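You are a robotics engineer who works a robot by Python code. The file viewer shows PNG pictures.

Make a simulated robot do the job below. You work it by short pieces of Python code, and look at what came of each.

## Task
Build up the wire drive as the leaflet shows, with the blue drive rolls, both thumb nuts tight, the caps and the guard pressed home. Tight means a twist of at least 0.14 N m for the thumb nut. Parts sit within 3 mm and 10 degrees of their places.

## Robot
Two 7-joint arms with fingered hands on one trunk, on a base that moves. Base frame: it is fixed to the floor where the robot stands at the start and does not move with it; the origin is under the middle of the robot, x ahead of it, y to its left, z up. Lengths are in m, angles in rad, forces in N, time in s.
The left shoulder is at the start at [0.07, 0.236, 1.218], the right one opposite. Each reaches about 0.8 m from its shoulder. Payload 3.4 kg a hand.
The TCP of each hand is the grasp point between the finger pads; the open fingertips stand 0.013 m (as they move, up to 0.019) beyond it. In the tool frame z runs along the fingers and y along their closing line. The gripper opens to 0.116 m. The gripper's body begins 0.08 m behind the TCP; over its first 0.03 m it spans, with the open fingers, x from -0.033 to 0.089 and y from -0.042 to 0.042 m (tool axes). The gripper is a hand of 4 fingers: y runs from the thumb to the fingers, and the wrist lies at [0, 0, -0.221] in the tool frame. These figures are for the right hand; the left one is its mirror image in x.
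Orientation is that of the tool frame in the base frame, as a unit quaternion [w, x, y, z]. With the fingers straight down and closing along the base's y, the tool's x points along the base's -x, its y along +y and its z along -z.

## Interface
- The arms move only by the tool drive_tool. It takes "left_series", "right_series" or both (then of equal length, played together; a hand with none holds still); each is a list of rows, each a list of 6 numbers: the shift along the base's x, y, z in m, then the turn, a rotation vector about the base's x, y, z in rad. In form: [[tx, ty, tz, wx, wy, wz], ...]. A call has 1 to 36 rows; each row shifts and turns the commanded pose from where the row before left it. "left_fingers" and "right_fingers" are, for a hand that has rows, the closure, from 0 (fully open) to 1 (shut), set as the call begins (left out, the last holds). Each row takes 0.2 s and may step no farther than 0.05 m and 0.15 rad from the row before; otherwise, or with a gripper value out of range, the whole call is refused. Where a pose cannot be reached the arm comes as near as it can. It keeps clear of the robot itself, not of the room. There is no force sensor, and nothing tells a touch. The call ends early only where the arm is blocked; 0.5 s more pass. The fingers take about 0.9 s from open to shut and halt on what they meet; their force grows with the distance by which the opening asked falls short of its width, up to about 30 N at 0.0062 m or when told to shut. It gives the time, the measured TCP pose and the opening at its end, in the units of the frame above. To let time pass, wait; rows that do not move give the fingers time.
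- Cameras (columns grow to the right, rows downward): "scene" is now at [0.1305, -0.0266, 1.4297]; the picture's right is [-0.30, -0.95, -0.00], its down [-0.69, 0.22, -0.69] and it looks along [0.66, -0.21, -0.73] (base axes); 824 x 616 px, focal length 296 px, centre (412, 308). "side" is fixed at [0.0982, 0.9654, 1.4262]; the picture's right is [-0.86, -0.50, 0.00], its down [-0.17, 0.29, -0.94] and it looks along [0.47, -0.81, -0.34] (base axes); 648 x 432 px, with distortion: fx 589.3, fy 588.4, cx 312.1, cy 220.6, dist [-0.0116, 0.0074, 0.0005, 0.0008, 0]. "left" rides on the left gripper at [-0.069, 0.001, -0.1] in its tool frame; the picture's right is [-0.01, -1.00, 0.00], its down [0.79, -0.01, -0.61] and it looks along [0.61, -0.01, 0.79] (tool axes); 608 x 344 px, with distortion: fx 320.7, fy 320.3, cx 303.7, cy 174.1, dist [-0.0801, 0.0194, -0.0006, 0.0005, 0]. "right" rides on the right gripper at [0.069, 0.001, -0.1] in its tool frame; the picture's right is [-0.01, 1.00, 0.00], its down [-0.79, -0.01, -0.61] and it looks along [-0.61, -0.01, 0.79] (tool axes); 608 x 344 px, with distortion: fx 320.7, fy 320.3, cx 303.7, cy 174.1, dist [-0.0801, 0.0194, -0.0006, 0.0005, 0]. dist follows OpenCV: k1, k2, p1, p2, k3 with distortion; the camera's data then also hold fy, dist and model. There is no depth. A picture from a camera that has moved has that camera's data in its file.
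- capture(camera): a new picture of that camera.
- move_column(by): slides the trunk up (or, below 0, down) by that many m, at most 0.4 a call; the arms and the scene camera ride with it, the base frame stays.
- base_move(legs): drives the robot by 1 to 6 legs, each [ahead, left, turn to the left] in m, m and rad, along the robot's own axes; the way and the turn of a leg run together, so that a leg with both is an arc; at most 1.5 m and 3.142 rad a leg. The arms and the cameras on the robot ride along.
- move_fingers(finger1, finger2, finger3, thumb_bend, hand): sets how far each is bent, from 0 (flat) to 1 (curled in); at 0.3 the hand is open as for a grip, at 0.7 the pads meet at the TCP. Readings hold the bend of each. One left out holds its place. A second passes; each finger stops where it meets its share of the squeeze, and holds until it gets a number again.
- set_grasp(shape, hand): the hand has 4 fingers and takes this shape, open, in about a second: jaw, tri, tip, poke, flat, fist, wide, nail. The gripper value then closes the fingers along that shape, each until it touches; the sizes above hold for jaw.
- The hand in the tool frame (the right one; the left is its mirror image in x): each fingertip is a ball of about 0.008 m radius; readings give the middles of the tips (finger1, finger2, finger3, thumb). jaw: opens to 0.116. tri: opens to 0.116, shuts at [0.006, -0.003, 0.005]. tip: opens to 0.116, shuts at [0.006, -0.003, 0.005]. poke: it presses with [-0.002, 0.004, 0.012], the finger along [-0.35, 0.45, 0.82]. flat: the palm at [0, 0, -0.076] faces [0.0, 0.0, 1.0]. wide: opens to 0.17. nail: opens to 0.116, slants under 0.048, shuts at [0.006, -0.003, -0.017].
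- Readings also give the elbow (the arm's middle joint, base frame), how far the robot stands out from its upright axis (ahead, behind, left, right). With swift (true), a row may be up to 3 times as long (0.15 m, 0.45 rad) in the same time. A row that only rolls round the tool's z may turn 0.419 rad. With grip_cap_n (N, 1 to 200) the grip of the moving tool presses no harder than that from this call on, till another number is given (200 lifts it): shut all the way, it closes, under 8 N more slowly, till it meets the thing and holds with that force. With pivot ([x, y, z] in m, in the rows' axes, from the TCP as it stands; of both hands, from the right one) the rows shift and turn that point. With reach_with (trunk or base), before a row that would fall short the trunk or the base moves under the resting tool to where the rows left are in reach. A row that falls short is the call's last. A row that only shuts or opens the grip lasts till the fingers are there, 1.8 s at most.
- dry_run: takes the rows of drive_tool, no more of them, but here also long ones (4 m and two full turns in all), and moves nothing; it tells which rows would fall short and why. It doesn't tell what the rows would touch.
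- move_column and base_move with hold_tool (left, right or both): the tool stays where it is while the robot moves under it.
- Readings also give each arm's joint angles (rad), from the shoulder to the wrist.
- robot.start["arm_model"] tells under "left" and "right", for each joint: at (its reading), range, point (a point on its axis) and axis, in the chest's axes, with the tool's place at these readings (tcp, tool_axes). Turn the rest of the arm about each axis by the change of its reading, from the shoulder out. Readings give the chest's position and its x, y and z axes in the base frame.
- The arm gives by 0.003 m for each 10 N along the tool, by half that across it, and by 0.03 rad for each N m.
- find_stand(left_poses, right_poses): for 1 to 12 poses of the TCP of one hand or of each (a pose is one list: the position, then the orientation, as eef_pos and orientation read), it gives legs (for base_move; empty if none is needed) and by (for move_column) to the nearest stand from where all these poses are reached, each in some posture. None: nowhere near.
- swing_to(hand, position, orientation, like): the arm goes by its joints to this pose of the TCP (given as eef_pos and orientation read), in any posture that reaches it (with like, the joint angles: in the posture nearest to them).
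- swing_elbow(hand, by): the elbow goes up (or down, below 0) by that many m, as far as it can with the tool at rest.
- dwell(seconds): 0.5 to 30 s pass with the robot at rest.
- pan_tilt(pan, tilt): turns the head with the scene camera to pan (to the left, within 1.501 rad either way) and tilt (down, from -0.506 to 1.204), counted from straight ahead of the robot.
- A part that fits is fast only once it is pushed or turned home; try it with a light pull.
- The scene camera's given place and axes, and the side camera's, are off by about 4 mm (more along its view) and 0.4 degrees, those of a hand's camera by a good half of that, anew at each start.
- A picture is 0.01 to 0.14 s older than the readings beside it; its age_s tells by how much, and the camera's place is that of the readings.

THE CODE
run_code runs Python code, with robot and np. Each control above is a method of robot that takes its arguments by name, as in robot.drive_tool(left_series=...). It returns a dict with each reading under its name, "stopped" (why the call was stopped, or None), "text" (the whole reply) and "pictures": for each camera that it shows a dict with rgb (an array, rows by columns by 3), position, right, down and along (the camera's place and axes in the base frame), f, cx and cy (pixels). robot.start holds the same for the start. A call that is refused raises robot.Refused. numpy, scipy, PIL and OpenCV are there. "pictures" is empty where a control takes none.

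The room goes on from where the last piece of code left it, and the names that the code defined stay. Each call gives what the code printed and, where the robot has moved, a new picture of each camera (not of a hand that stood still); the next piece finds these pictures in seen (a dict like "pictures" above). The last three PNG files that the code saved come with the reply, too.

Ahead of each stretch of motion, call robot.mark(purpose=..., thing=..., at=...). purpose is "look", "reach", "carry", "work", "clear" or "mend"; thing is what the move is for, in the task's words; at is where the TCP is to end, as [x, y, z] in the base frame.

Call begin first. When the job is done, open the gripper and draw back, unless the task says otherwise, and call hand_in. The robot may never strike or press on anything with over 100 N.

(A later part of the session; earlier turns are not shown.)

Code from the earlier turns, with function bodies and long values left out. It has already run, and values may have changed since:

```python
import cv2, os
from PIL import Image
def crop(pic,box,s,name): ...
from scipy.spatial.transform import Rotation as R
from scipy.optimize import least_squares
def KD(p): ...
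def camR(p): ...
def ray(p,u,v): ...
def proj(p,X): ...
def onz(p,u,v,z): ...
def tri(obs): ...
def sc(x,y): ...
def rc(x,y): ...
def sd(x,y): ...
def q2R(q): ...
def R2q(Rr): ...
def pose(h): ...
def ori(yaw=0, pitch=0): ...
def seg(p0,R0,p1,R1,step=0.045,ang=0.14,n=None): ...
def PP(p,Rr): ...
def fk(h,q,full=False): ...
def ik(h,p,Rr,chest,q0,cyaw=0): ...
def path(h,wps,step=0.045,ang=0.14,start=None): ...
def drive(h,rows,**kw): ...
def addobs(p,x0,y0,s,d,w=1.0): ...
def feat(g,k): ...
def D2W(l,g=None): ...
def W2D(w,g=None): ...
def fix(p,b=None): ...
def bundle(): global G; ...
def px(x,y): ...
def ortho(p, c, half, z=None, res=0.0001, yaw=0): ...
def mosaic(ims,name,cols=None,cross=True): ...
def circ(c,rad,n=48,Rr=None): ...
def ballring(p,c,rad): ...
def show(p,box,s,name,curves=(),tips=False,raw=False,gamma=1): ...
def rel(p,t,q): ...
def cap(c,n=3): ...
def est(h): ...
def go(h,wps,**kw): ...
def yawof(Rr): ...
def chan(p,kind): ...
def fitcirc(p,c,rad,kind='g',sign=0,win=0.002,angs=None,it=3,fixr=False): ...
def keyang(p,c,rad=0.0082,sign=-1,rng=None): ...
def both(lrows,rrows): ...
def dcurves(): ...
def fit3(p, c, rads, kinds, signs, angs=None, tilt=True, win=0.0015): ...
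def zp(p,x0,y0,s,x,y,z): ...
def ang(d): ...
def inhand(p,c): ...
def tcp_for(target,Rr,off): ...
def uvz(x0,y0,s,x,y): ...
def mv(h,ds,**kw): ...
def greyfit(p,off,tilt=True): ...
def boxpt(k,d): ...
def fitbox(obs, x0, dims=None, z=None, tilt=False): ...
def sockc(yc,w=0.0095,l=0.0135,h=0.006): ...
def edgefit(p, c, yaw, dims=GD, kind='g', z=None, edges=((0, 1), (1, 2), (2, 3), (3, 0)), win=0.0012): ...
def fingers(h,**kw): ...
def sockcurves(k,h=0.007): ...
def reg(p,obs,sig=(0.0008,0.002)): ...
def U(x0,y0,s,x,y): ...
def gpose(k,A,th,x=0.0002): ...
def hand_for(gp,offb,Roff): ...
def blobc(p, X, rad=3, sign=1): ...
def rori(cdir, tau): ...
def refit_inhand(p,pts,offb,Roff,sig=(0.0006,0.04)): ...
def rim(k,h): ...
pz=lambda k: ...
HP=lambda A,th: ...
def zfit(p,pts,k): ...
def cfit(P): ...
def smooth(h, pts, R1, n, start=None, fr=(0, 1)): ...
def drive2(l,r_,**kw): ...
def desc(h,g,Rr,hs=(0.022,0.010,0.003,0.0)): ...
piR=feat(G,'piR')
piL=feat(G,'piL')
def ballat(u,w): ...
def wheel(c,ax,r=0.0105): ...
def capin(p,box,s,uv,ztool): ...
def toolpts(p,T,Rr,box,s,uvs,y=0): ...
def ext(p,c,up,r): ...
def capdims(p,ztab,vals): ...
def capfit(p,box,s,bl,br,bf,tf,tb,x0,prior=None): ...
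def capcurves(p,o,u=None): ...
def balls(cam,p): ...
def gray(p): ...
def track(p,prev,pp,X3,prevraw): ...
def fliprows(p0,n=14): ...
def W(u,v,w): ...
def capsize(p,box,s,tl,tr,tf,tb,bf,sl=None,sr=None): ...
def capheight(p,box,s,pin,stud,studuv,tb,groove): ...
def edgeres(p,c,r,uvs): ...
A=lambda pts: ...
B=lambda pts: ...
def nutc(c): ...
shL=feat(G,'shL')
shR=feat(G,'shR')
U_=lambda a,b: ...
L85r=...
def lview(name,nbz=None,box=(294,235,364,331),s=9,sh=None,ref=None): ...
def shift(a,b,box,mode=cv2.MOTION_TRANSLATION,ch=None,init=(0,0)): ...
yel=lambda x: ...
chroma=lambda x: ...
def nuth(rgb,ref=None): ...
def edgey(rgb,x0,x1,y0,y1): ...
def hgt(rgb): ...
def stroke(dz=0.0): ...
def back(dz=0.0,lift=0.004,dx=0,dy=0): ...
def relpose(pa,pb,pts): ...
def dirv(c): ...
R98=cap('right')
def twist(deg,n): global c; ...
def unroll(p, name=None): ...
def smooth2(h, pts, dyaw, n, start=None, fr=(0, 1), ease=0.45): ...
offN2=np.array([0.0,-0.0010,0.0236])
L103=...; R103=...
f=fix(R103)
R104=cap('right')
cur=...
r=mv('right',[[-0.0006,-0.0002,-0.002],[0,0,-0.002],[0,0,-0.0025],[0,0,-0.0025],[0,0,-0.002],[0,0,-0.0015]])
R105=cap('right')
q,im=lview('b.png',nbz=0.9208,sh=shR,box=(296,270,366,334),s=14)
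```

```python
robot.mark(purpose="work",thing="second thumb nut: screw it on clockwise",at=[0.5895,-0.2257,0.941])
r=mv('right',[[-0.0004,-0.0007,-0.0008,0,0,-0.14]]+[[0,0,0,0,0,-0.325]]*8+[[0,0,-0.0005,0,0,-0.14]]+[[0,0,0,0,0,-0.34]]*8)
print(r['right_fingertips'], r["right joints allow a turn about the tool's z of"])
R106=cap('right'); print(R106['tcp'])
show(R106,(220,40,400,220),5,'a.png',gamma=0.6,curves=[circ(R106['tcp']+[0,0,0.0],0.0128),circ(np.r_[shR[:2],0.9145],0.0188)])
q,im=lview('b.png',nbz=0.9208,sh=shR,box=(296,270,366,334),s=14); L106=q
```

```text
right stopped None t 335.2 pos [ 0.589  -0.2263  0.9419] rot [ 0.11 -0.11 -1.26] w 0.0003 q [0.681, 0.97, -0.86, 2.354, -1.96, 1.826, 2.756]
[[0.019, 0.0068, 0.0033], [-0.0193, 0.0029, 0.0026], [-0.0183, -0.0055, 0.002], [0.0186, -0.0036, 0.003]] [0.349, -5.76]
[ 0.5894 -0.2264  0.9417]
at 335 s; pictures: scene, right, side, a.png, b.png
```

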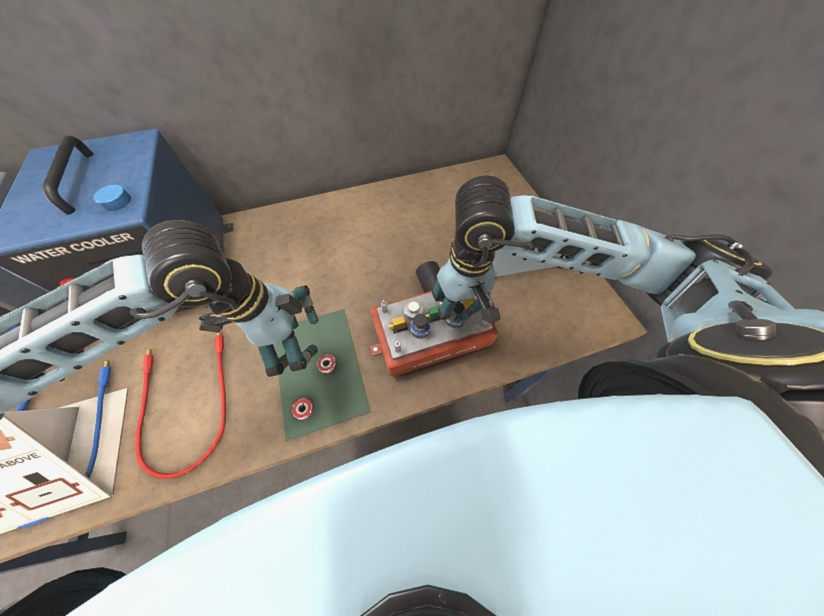

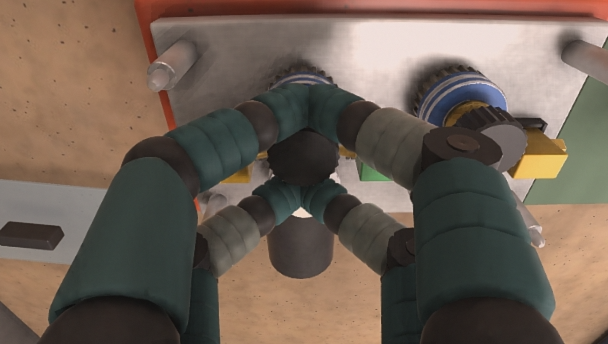

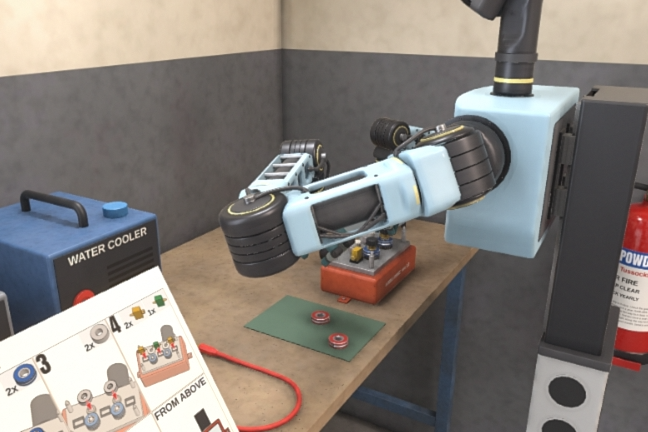

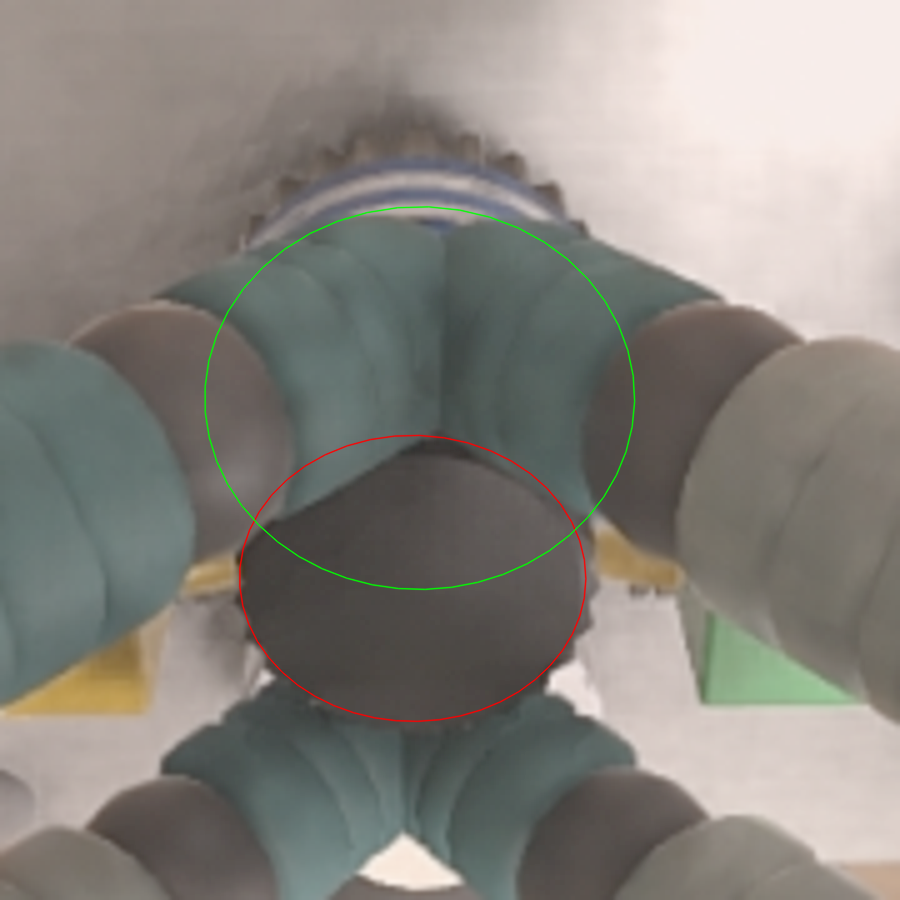

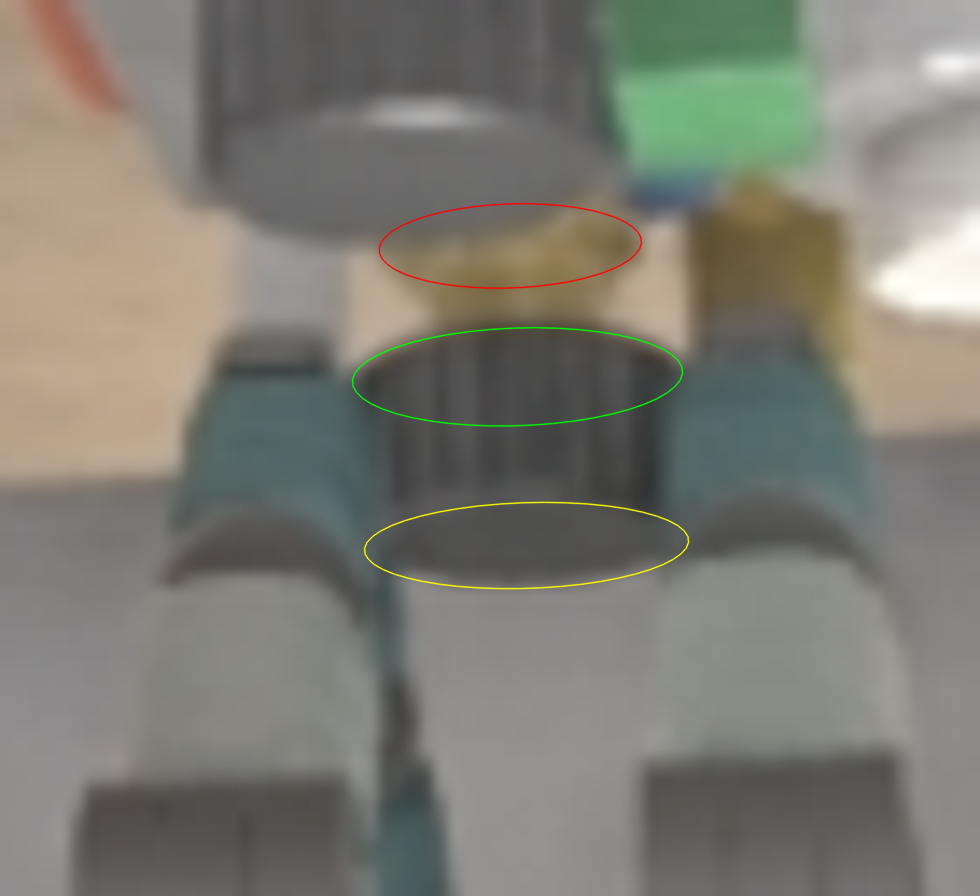

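```python
def hgt2(rgb):
    return round(edgey(rgb,330,337,302,317)-shift(L106['rgb'],rgb,(262,192,360,232))[1],2)
H2=[hgt2(L106['rgb'])]; print(H2)
for i,dz in enumerate([0.0003,-0.0003,-0.0004]):
    robot.mark(purpose="work",thing="second thumb nut: roll back open, next clockwise stroke",at=[0.5895,-0.2257,0.9405])
    back(dz=dz); r=stroke()
    q,im=lview('b.png',nbz=0.9163,sh=shR,box=(296,270,366,334),s=14); H2.append(hgt2(q['rgb'])); print(H2,r['right_fingertips'])
    if r['stopped'] or not 0.55<H2[-2]-H2[-1]<1.6: break
L107=q; R107=cap('right')
show(R107,(220,40,400,220),5,'a.png',gamma=0.6,curves=[circ(R107['tcp']+[0,0,0.0],0.0128),circ(np.r_[shR[:2],0.9145],0.0188)])
```

```text
[np.float64(310.67)]
right stopped None t 339.7 pos [ 0.5907 -0.2256  0.9411] rot [  0.     0.   -40.13] w 0.0188 q [1.035, 1.073, -1.243, 2.351, -1.857, 1.637, -2.78]
right stopped None t 344.1 pos [ 0.5882 -0.2265  0.9407] rot [ 0.23  0.   -0.92] w 0.0 q [0.665, 0.969, -0.852, 2.354, -1.969, 1.824, 2.749]
[np.float64(310.67), np.float64(310.1)] [[0.0186, 0.0038, 0.0032], [-0.0186, 0.0043, 0.004], [-0.0191, -0.0053, 0.0041], [0.0195, -0.0057, 0.0035]]
right stopped None t 348.5 pos [ 0.5903 -0.2258  0.9399] rot [  0.    -0.12 -40.13] w 0.0182 q [1.021, 1.07, -1.227, 2.351, -1.859, 1.644, -2.78]
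right stopped None t 353.1 pos [ 0.5892 -0.2252  0.941 ] rot [ 0.23 -0.23 -1.38] w 0.0001 q [0.641, 0.953, -0.833, 2.354, -1.988, 1.84, 2.749]
[np.float64(310.67), np.float64(310.1), np.float64(309.92)] [[0.0191, 0.0046, 0.0042], [-0.0188, 0.0038, 0.0043], [-0.0192, -0.0053, 0.0036], [0.0188, -0.004, 0.0029]]
at 353 s; pictures: scene, side, b.png, a.png
```

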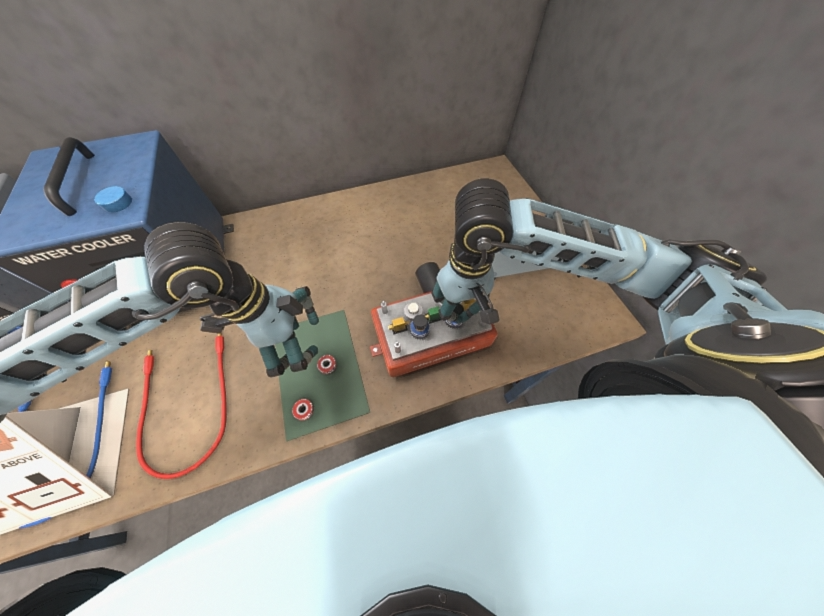

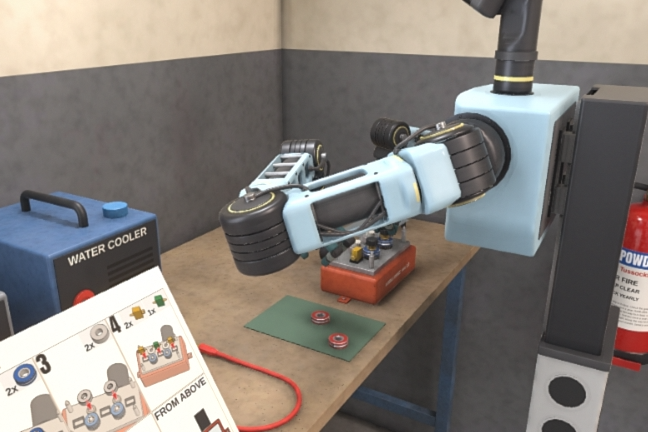

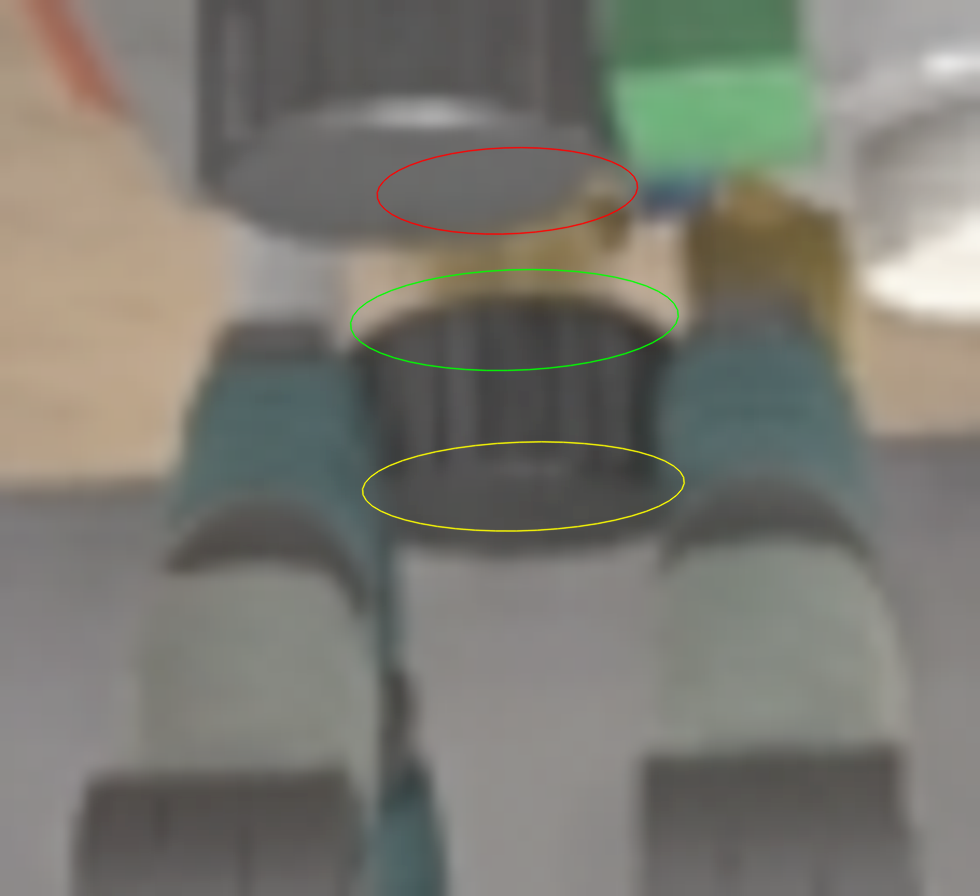

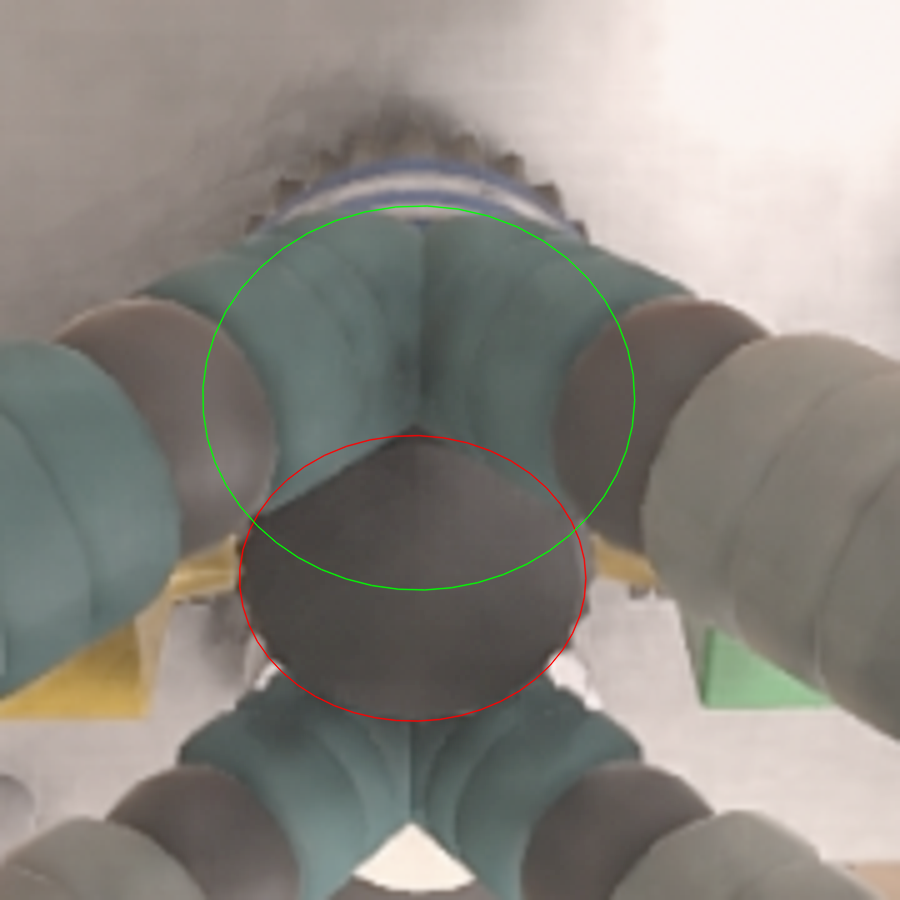

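```python
def hgt2(rgb):
    g=rgb[300:318,330:337].astype(float).mean((1,2)); d=np.diff(g); i=np.argmax(d); w=np.clip(d[i-2:i+3],0,None)
    return round(float(300+0.5+np.sum(w*np.arange(i-2,i+3))/w.sum()-shift(L106['rgb'],rgb,(262,192,360,232))[1]),2)
H2=[hgt2(L106['rgb']),hgt2(L107['rgb'])]; print(H2)
robot.mark(purpose="work",thing="second thumb nut: roll back open, fourth clockwise stroke",at=[0.5895,-0.2257,0.940])
back(dz=-0.0003); r=stroke()
q,im=lview('b.png',nbz=0.9163,sh=shR,box=(296,270,366,334),s=14); H2.append(hgt2(q['rgb'])); print(H2,r['right_fingertips'])
if not r['stopped'] and 0.6<H2[-2]-H2[-1]<1.4:
    robot.mark(purpose="work",thing="second thumb nut: roll back open, fifth clockwise stroke to seat it",at=[0.5895,-0.2257,0.940])
    back(dz=-0.0002)
    r=mv('right',[[0]*6]+[[0,0,0,0,0,-0.39]]*12+[[0,0,0,0,0,-0.12]],right_fingers=1.0,grip_cap_n=30)
    q,im=lview('c.png',nbz=0.9163,sh=shR,box=(296,270,366,334),s=14); H2.append(hgt2(q['rgb'])); print(H2,r['right_fingertips'])
L108=q; R108=cap('right')
show(R108,(220,40,400,220),5,'a.png',gamma=0.6,curves=[circ(R108['tcp']+[0,0,0.0],0.0128),circ(np.r_[shR[:2],0.9145],0.0188)])
```

```text
[311.29, 309.6]
right stopped None t 357.6 pos [ 0.5895 -0.2248  0.9405] rot [  0.12  -0.23 -40.24] w 0.0188 q [1.012, 1.072, -1.222, 2.354, -1.866, 1.644, -2.779]
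right stopped None t 362.0 pos [ 0.589  -0.2253  0.9407] rot [ 0.   -0.23 -1.26] w 0.0 q [0.637, 0.951, -0.82, 2.36, -1.984, 1.85, 2.747]
[311.29, 309.6, 308.45] [[0.0186, 0.006, 0.0035], [-0.0193, 0.0042, 0.0056], [-0.0195, -0.0035, 0.0042], [0.0189, -0.0027, 0.0039]]
right stopped None t 366.6 pos [ 0.5889 -0.2246  0.9394] rot [  0.12  -0.23 -40.39] w 0.0187 q [1.035, 1.075, -1.236, 2.356, -1.852, 1.642, -2.772]
right stopped None t 371.2 pos [ 0.5905 -0.225   0.9394] rot [ 0.35 -0.12 44.67] w 0.0 q [0.71, 0.988, -0.895, 2.353, -1.944, 1.798, 1.958]
[311.29, 309.6, 308.45, 308.81] [[0.0191, 0.0049, 0.004], [-0.0186, 0.0051, 0.0041], [-0.019, -0.0032, 0.0043], [0.0189, -0.0038, 0.0033]]
at 371 s; pictures: scene, right, side, b.png, c.png, a.png
```

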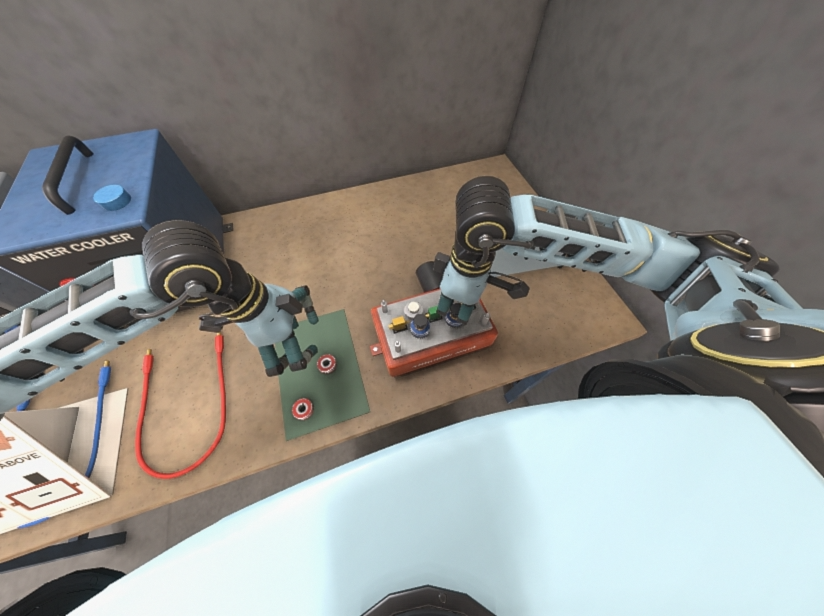

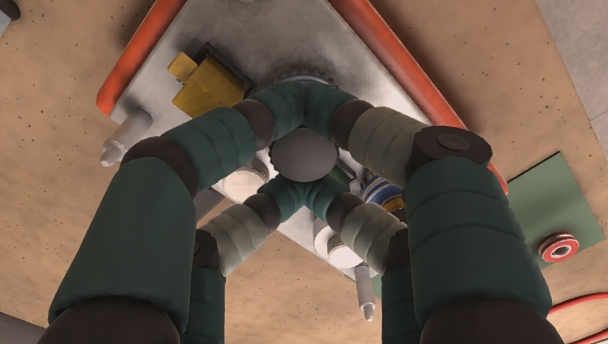

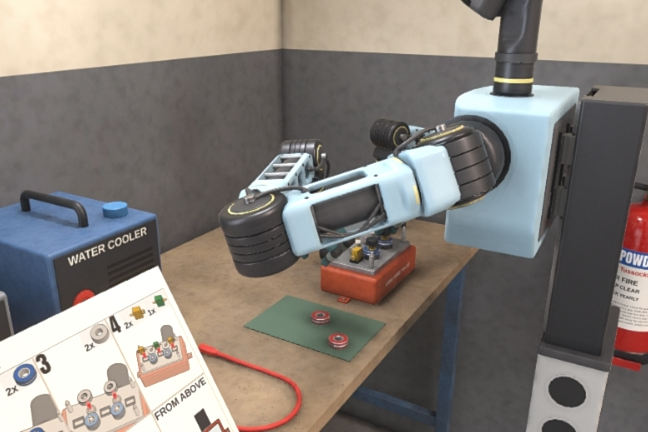

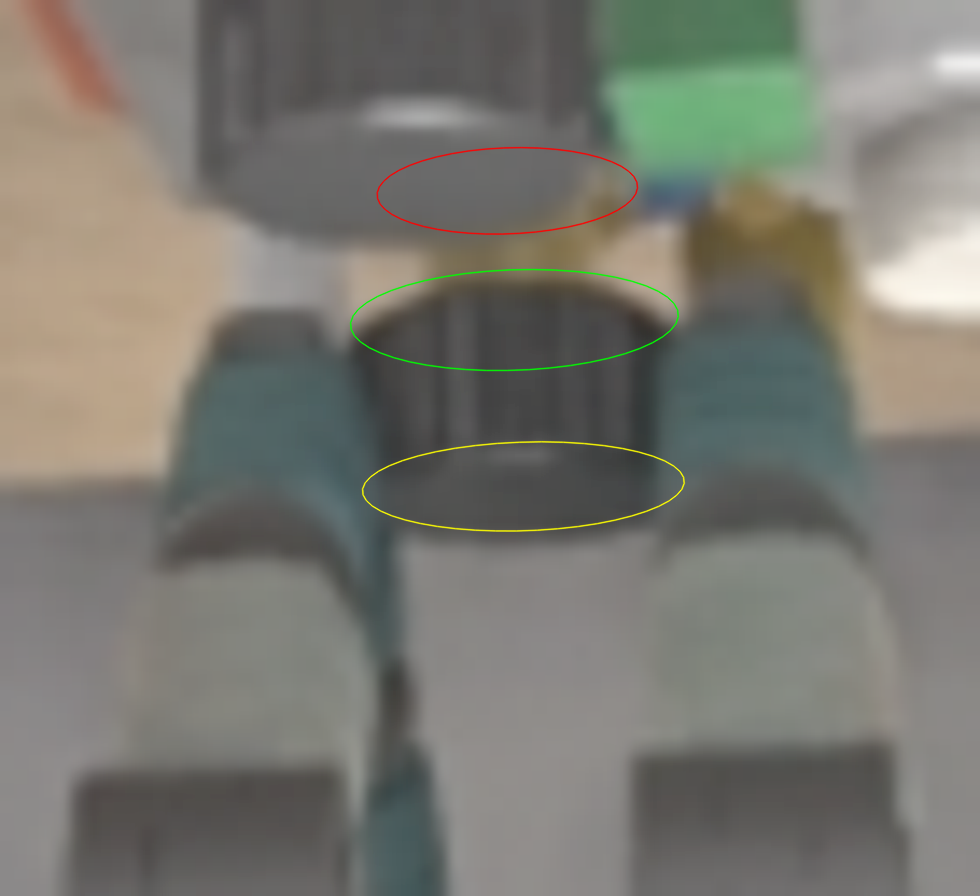

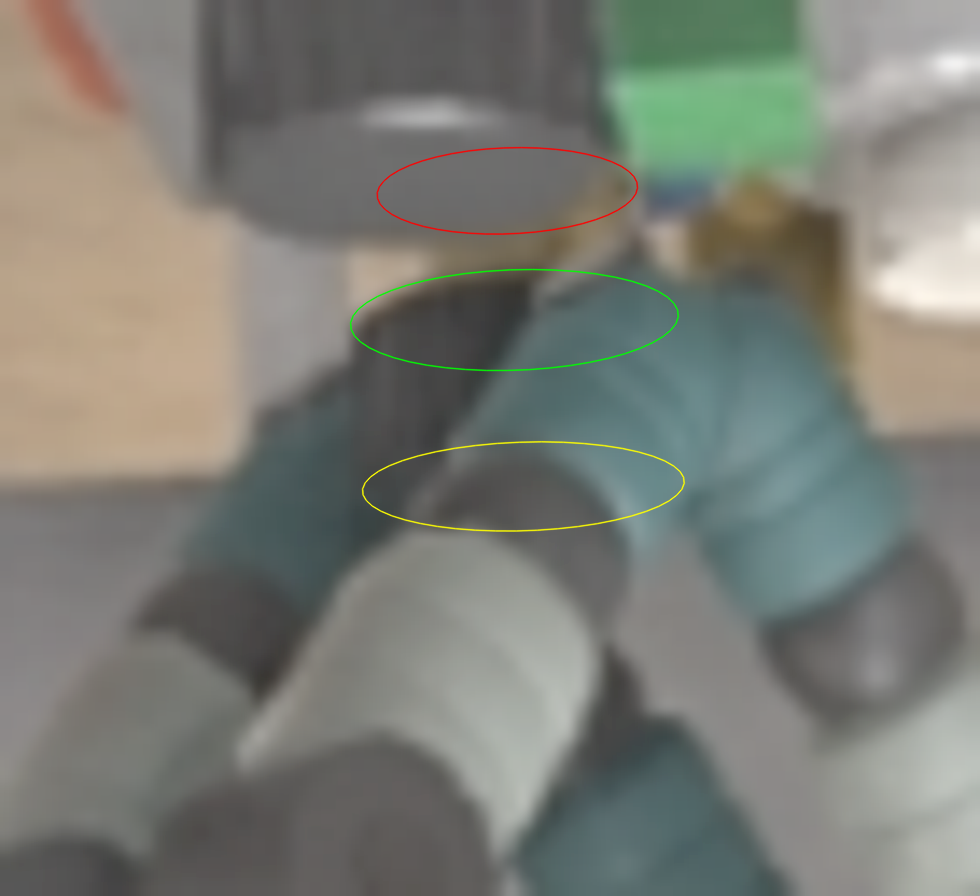

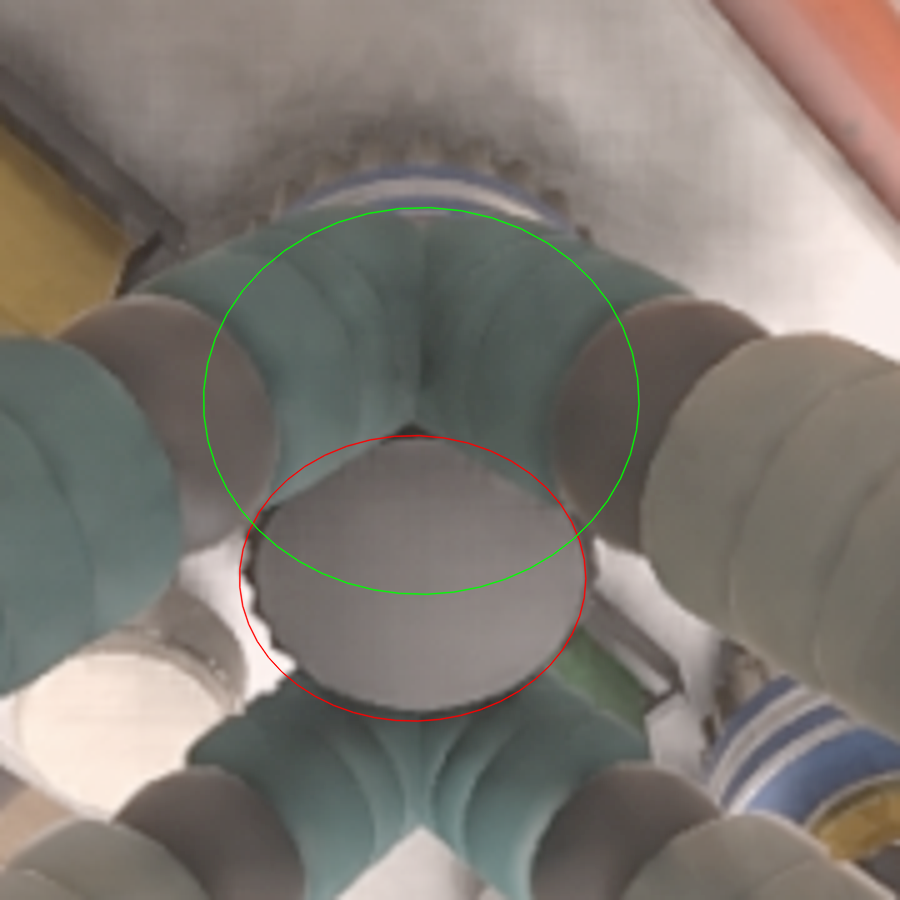

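```python
c=224.7
robot.mark(purpose="work",thing="second thumb nut: two-finger pinch and last twist",at=list(np.r_[shR[:2],0.9402]+0.019*dirv(c)))
r=mv('right',[[0]*6,[0,0,0.0028]],right_fingers=0.9)
p=cap('right'); print(p['tcp'],inhand(p,np.r_[shR[:2],0.9395]))
d=0.0185*dirv(c)+0.0003*dirv(c-90)
r=mv('right',[[0]*6,list(d*0.4),list(d*0.45+[0,0,-0.0005]),list(d*0.15+[0,0,-0.0017])],right_fingers=0.69)
R109=cap('right'); print(R109['tcp'],inhand(R109,np.r_[shR[:2],0.9395]))
Image.fromarray(np.hstack([show(R98,(230,110,380,240),6,None,gamma=0.7,curves=[circ(R98['tcp']+R98['R'].apply([-0.019,0,0]),0.0128)]),show(R109,(230,110,380,240),6,None,gamma=0.7,curves=[circ(R109['tcp']+R109['R'].apply([-0.019,0,0]),0.0128)])])).save('a.png')
q,im=lview('b.png',nbz=0.9163,sh=shR,box=(296,270,366,334),s=14)
```

```text
right stopped None t 372.7 pos [ 0.5903 -0.2264  0.9421] rot [ 0.35 -0.12 44.56] w 0.0115 q [0.716, 0.986, -0.892, 2.353, -1.939, 1.805, 1.963]
[ 0.5906 -0.2266  0.9427] [0.0004 0.0013 0.0032]
right stopped None t 374.4 pos [ 0.5758 -0.2388  0.941 ] rot [ 0.47 -0.24 44.67] w 0.0364 q [0.67, 1.077, -0.869, 2.416, -1.925, 1.758, 1.957]
[ 0.5765 -0.2392  0.9401] [-0.0185  0.0003  0.0007]
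at 374 s; pictures: scene, right, side, a.png, b.png
```

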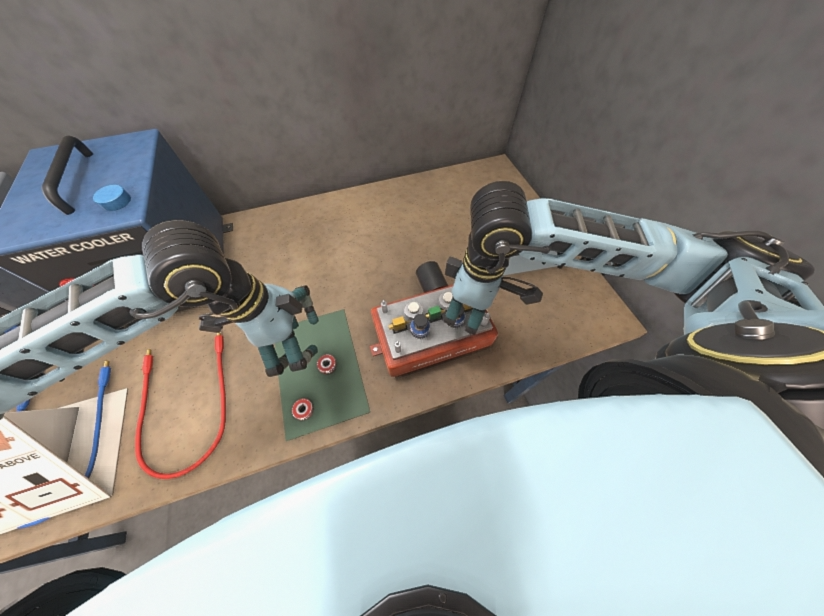

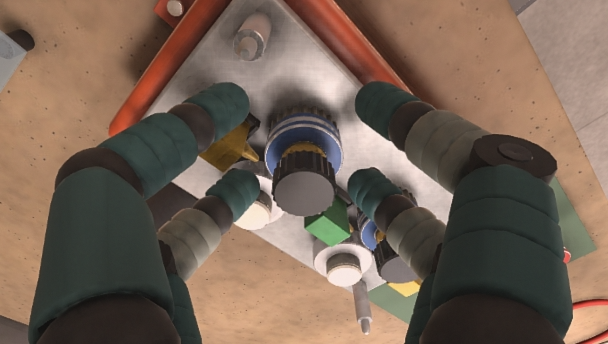

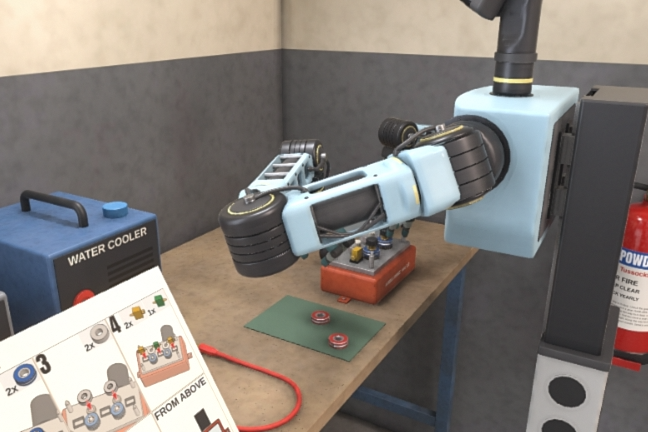

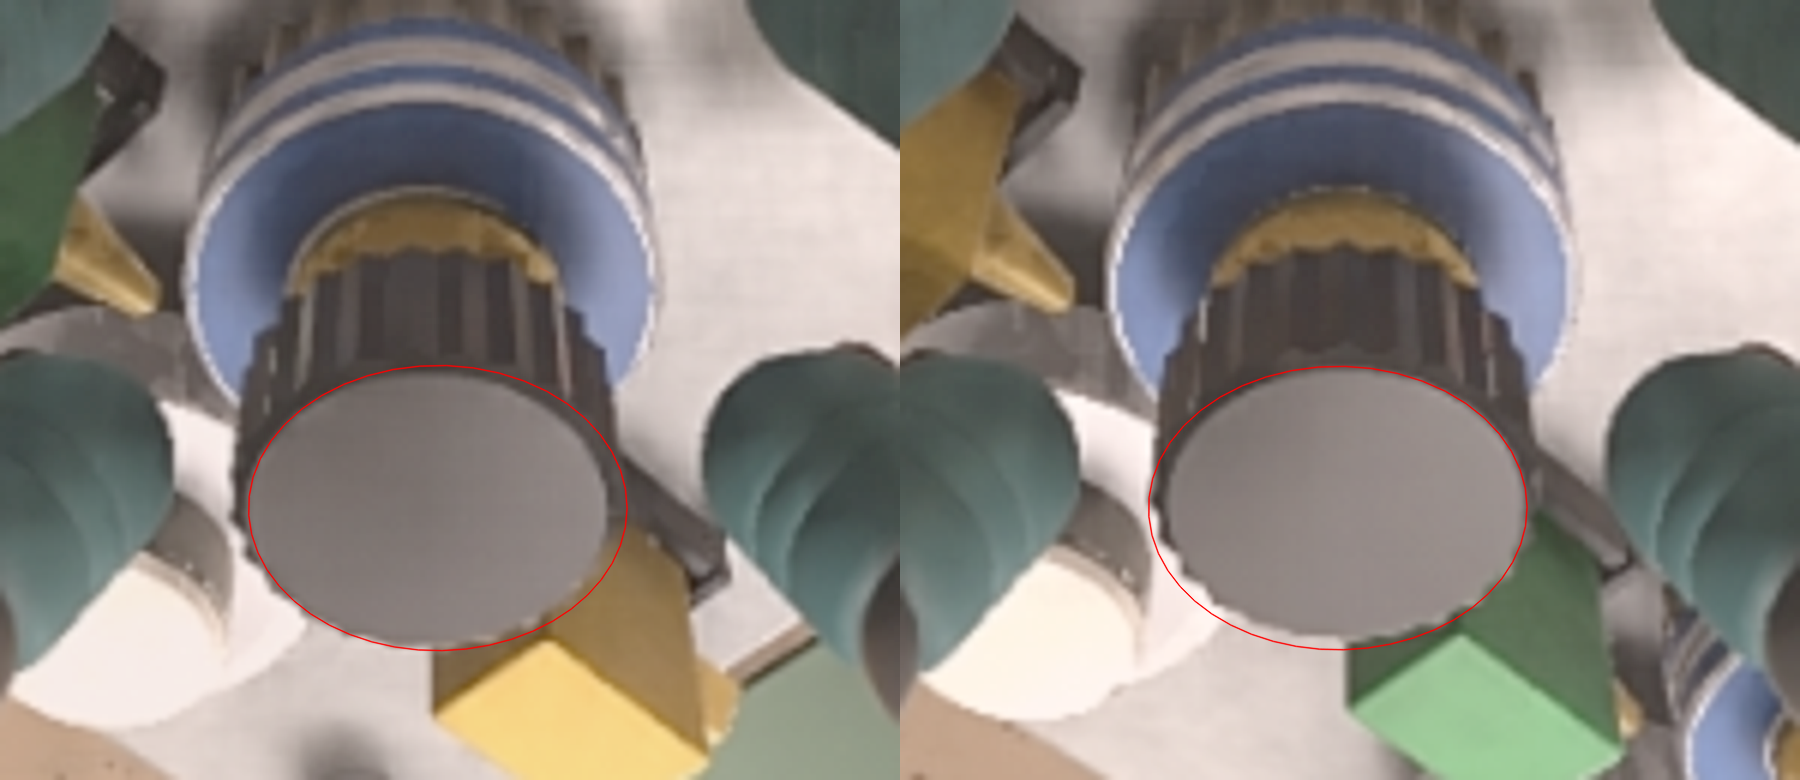

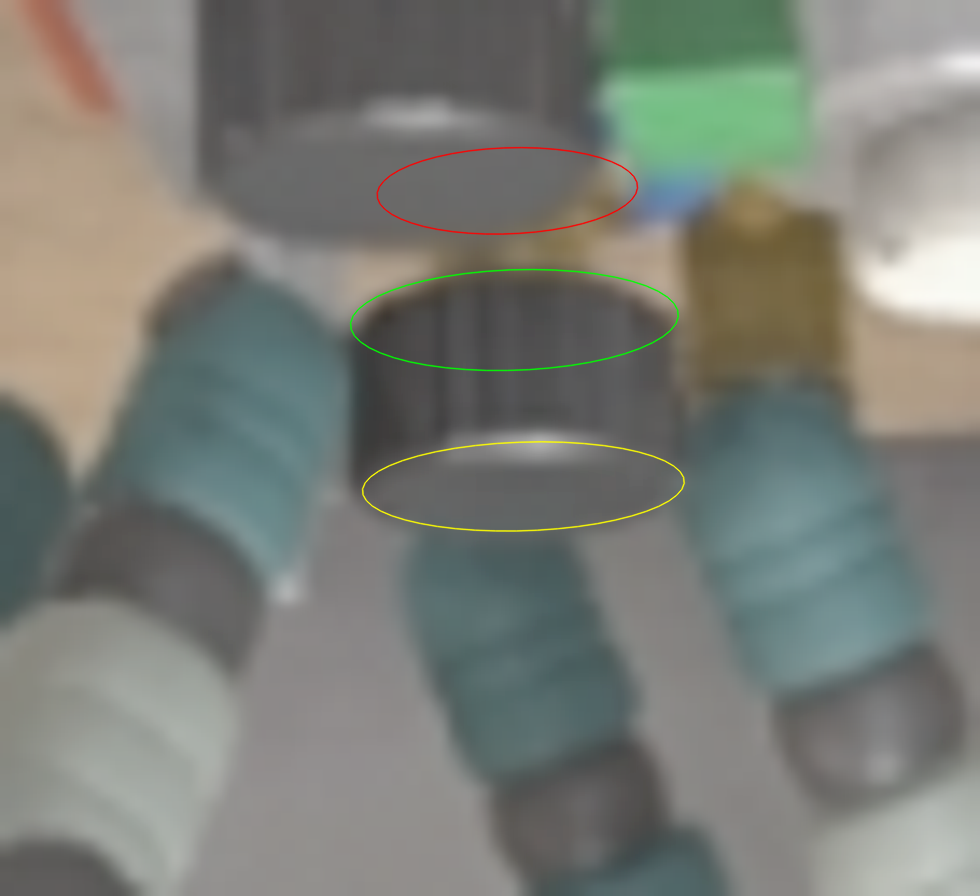

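```python
r=mv('right',[[0]*6],right_fingers=1.0,grip_cap_n=30); print(r['right_fingertips'])
P2=[cap('right')]
for deg,n in ((38,6),(8,2)):
    pv=-0.0185*dirv(c)+0.0003*dirv(c-90)
    r=mv('right',[[0,0,0,0,0,-np.radians(deg)/n]]*n,pivot=list(map(float,pv))); c-=deg
    print('aim',c-180,r['right_fingertips']); P2.append(cap('right'))
Image.fromarray(np.vstack([unroll(p_) for p_ in P2])).resize((1122,960)).save('a.png')
```

```text
right stopped None t 376.6 pos [ 0.5758 -0.2391  0.9405] rot [ 0.35 -0.12 44.67] w 0.0071 q [0.67, 1.077, -0.871, 2.416, -1.927, 1.759, 1.957]
[[0.0192, 0.0042, 0.0038], [-0.0192, 0.0182, 0.0042], [-0.0189, -0.0169, 0.0045], [0.0184, -0.0048, 0.0027]]
right stopped None t 379.7 pos [ 0.5734 -0.2277  0.9397] rot [0.11 0.   6.77] w 0.0071 q [0.625, 1.004, -0.833, 2.421, -1.967, 1.822, 2.642]
aim 6.699999999999989 [[0.0192, 0.0042, 0.0038], [-0.0192, 0.0182, 0.0042], [-0.0191, -0.0157, 0.0041], [0.0184, -0.0048, 0.0027]]
right stopped None t 381.8 pos [ 0.5737 -0.2261  0.9396] rot [ 0.23 -0.11 -1.03] w 0.0071 q [0.616, 0.986, -0.826, 2.423, -1.981, 1.838, 2.782]
aim -1.3000000000000114 [[0.0192, 0.0042, 0.0038], [-0.0188, 0.0174, 0.0032], [-0.0191, -0.0157, 0.0041], [0.0184, -0.0048, 0.0027]]
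at 383 s; pictures: scene, right, side, a.png
```

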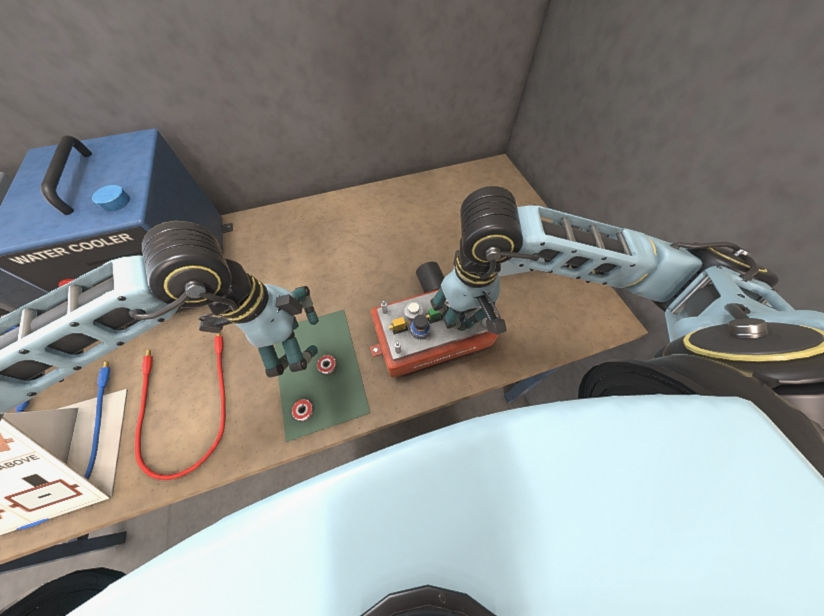

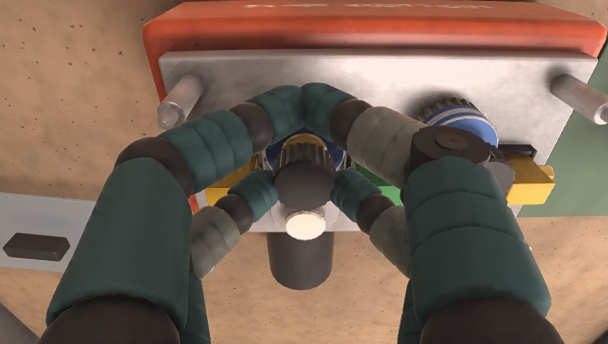

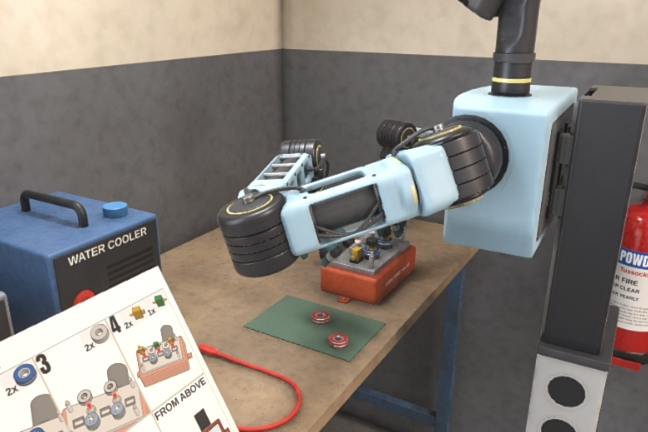

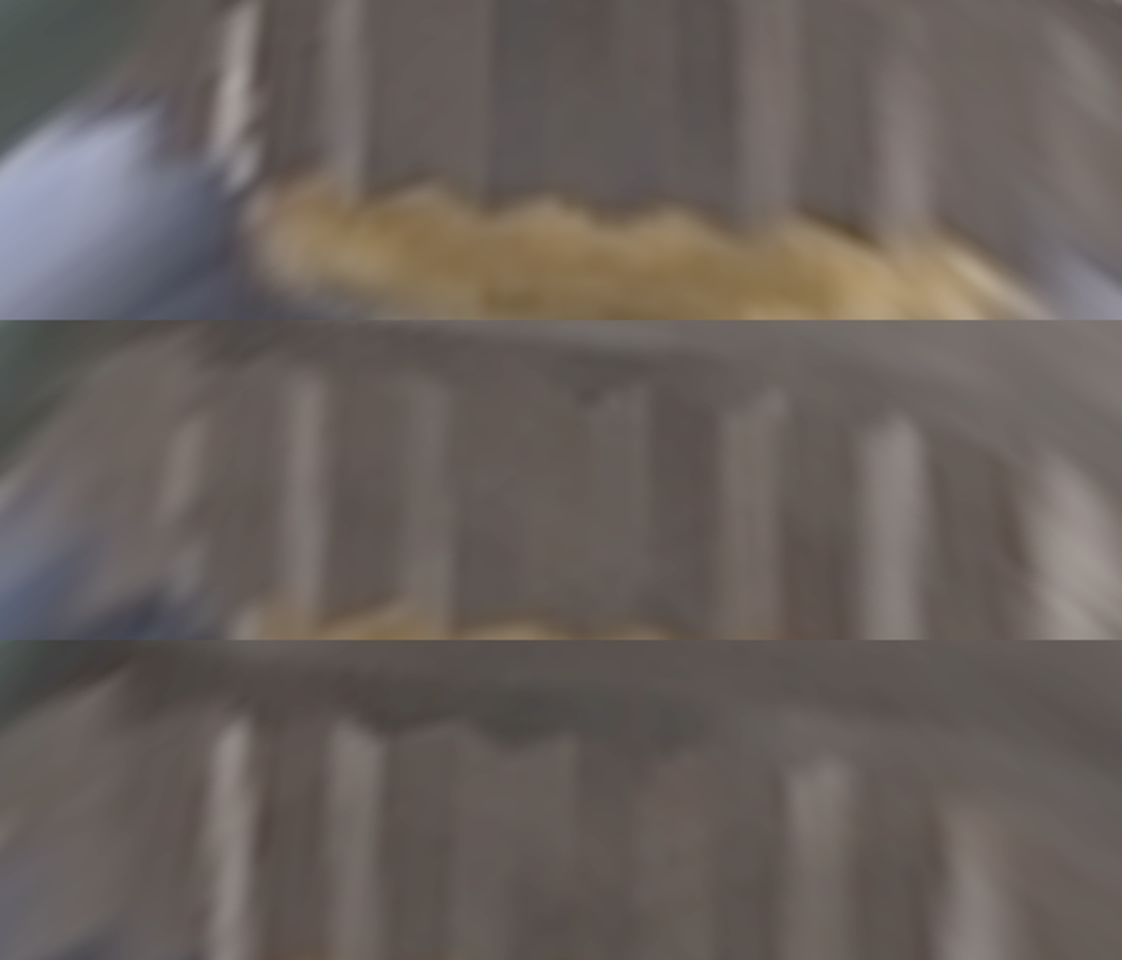

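```python
robot.mark(purpose="clear",thing="second thumb nut",at=[0.571,-0.2255,0.94])
r=mv('right',[[0]*6],right_fingers=0.72)
P2.append(cap('right'))
Image.fromarray(np.vstack([show(p_,(0,0,608,344),2,None,gamma=0.8) for p_ in P2[-2:]])).save('b.png')
def relpose(pa,pb,pts):
    fa=fix(pa); X=np.array([onz(fa,u,v,z) for u,v,z in pts])
    pp=np.array([(u,v) for u,v,z in pts],np.float32)
    def hp(p):
        g=p['rgb'].astype(np.float32).mean(2); g=(g-cv2.GaussianBlur(g,(0,0),6))/(cv2.GaussianBlur(g,(0,0),6)+20)
        return np.clip(128+g*250,0,255).astype(np.uint8)
    g0=(proj(fix(pb),X)).astype(np.float32)
    q,st_,er=cv2.calcOpticalFlowPyrLK(hp(pa),hp(pb),pp,g0.copy(),winSize=(13,13),maxLevel=1,flags=cv2.OPTFLOW_USE_INITIAL_FLOW)
    def mk(x):
        p=dict(pa); dR=R.from_rotvec(x[3:]); p['position']=pa['tcp']+x[:3]+dR.apply(pa['position']-pa['tcp']); M=dR.as_matrix()@camR(pa); p['right'],p['down'],p['along']=M.T; return fix(p)
    f=lambda x:(proj(mk(x),X)-q).ravel()
    s_=least_squares(f,np.zeros(6),x_scale=0.001,loss='soft_l1',f_scale=0.15); s_=least_squares(f,s_.x,x_scale=0.001,loss='cauchy',f_scale=0.2)
    print('shift mm',np.round(s_.x[:3]*1000,2),'rot deg',np.round(np.degrees(s_.x[3:]),3)); print(np.round(s_.fun.reshape(-1,2),2).T)
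pts=[(168,118,0.9335),(163,57,0.8944),(146,28,0.885),(182,5,0.86),(554,78,0.8944),(596,54,0.8944),(553,185,0.9245),(544,203,0.9245),(5,250,0.862),(67,241,0.855),(57,253,0.862),(302,288,0.87),(305,238,0.9255),(330,7,0.86),(420,7,0.86),(90,40,0.8215),(60,130,0.8215),(300,320,0.8215),(460,100,0.905)]
relpose(P2[-2],P2[-1],pts)
```

```text
right stopped None t 384.9 pos [ 0.5716 -0.2256  0.9394] rot [ 0.23  0.   -1.38] w 0.0329 q [0.613, 0.988, -0.826, 2.424, -1.979, 1.836, 2.791]
shift mm [-3.19  0.26 -0.34] rot deg [-0.026  0.192 -0.485]
[[  7.42  -0.26   0.1   -2.16   0.     0.03  39.79  -9.87   0.09   9.46  -6.92   0.17   0.21 -84.59 -58.73  -0.02  -0.19  -0.06  -0.11]
 [-14.72  -0.13  -0.19   1.99   0.04  -0.04  -3.73  15.75   0.04 -25.03  -0.48  -0.16   0.03   0.94   3.82   0.24  -0.01   0.09   0.3 ]]
at 385 s; pictures: scene, right, side, b.png
```

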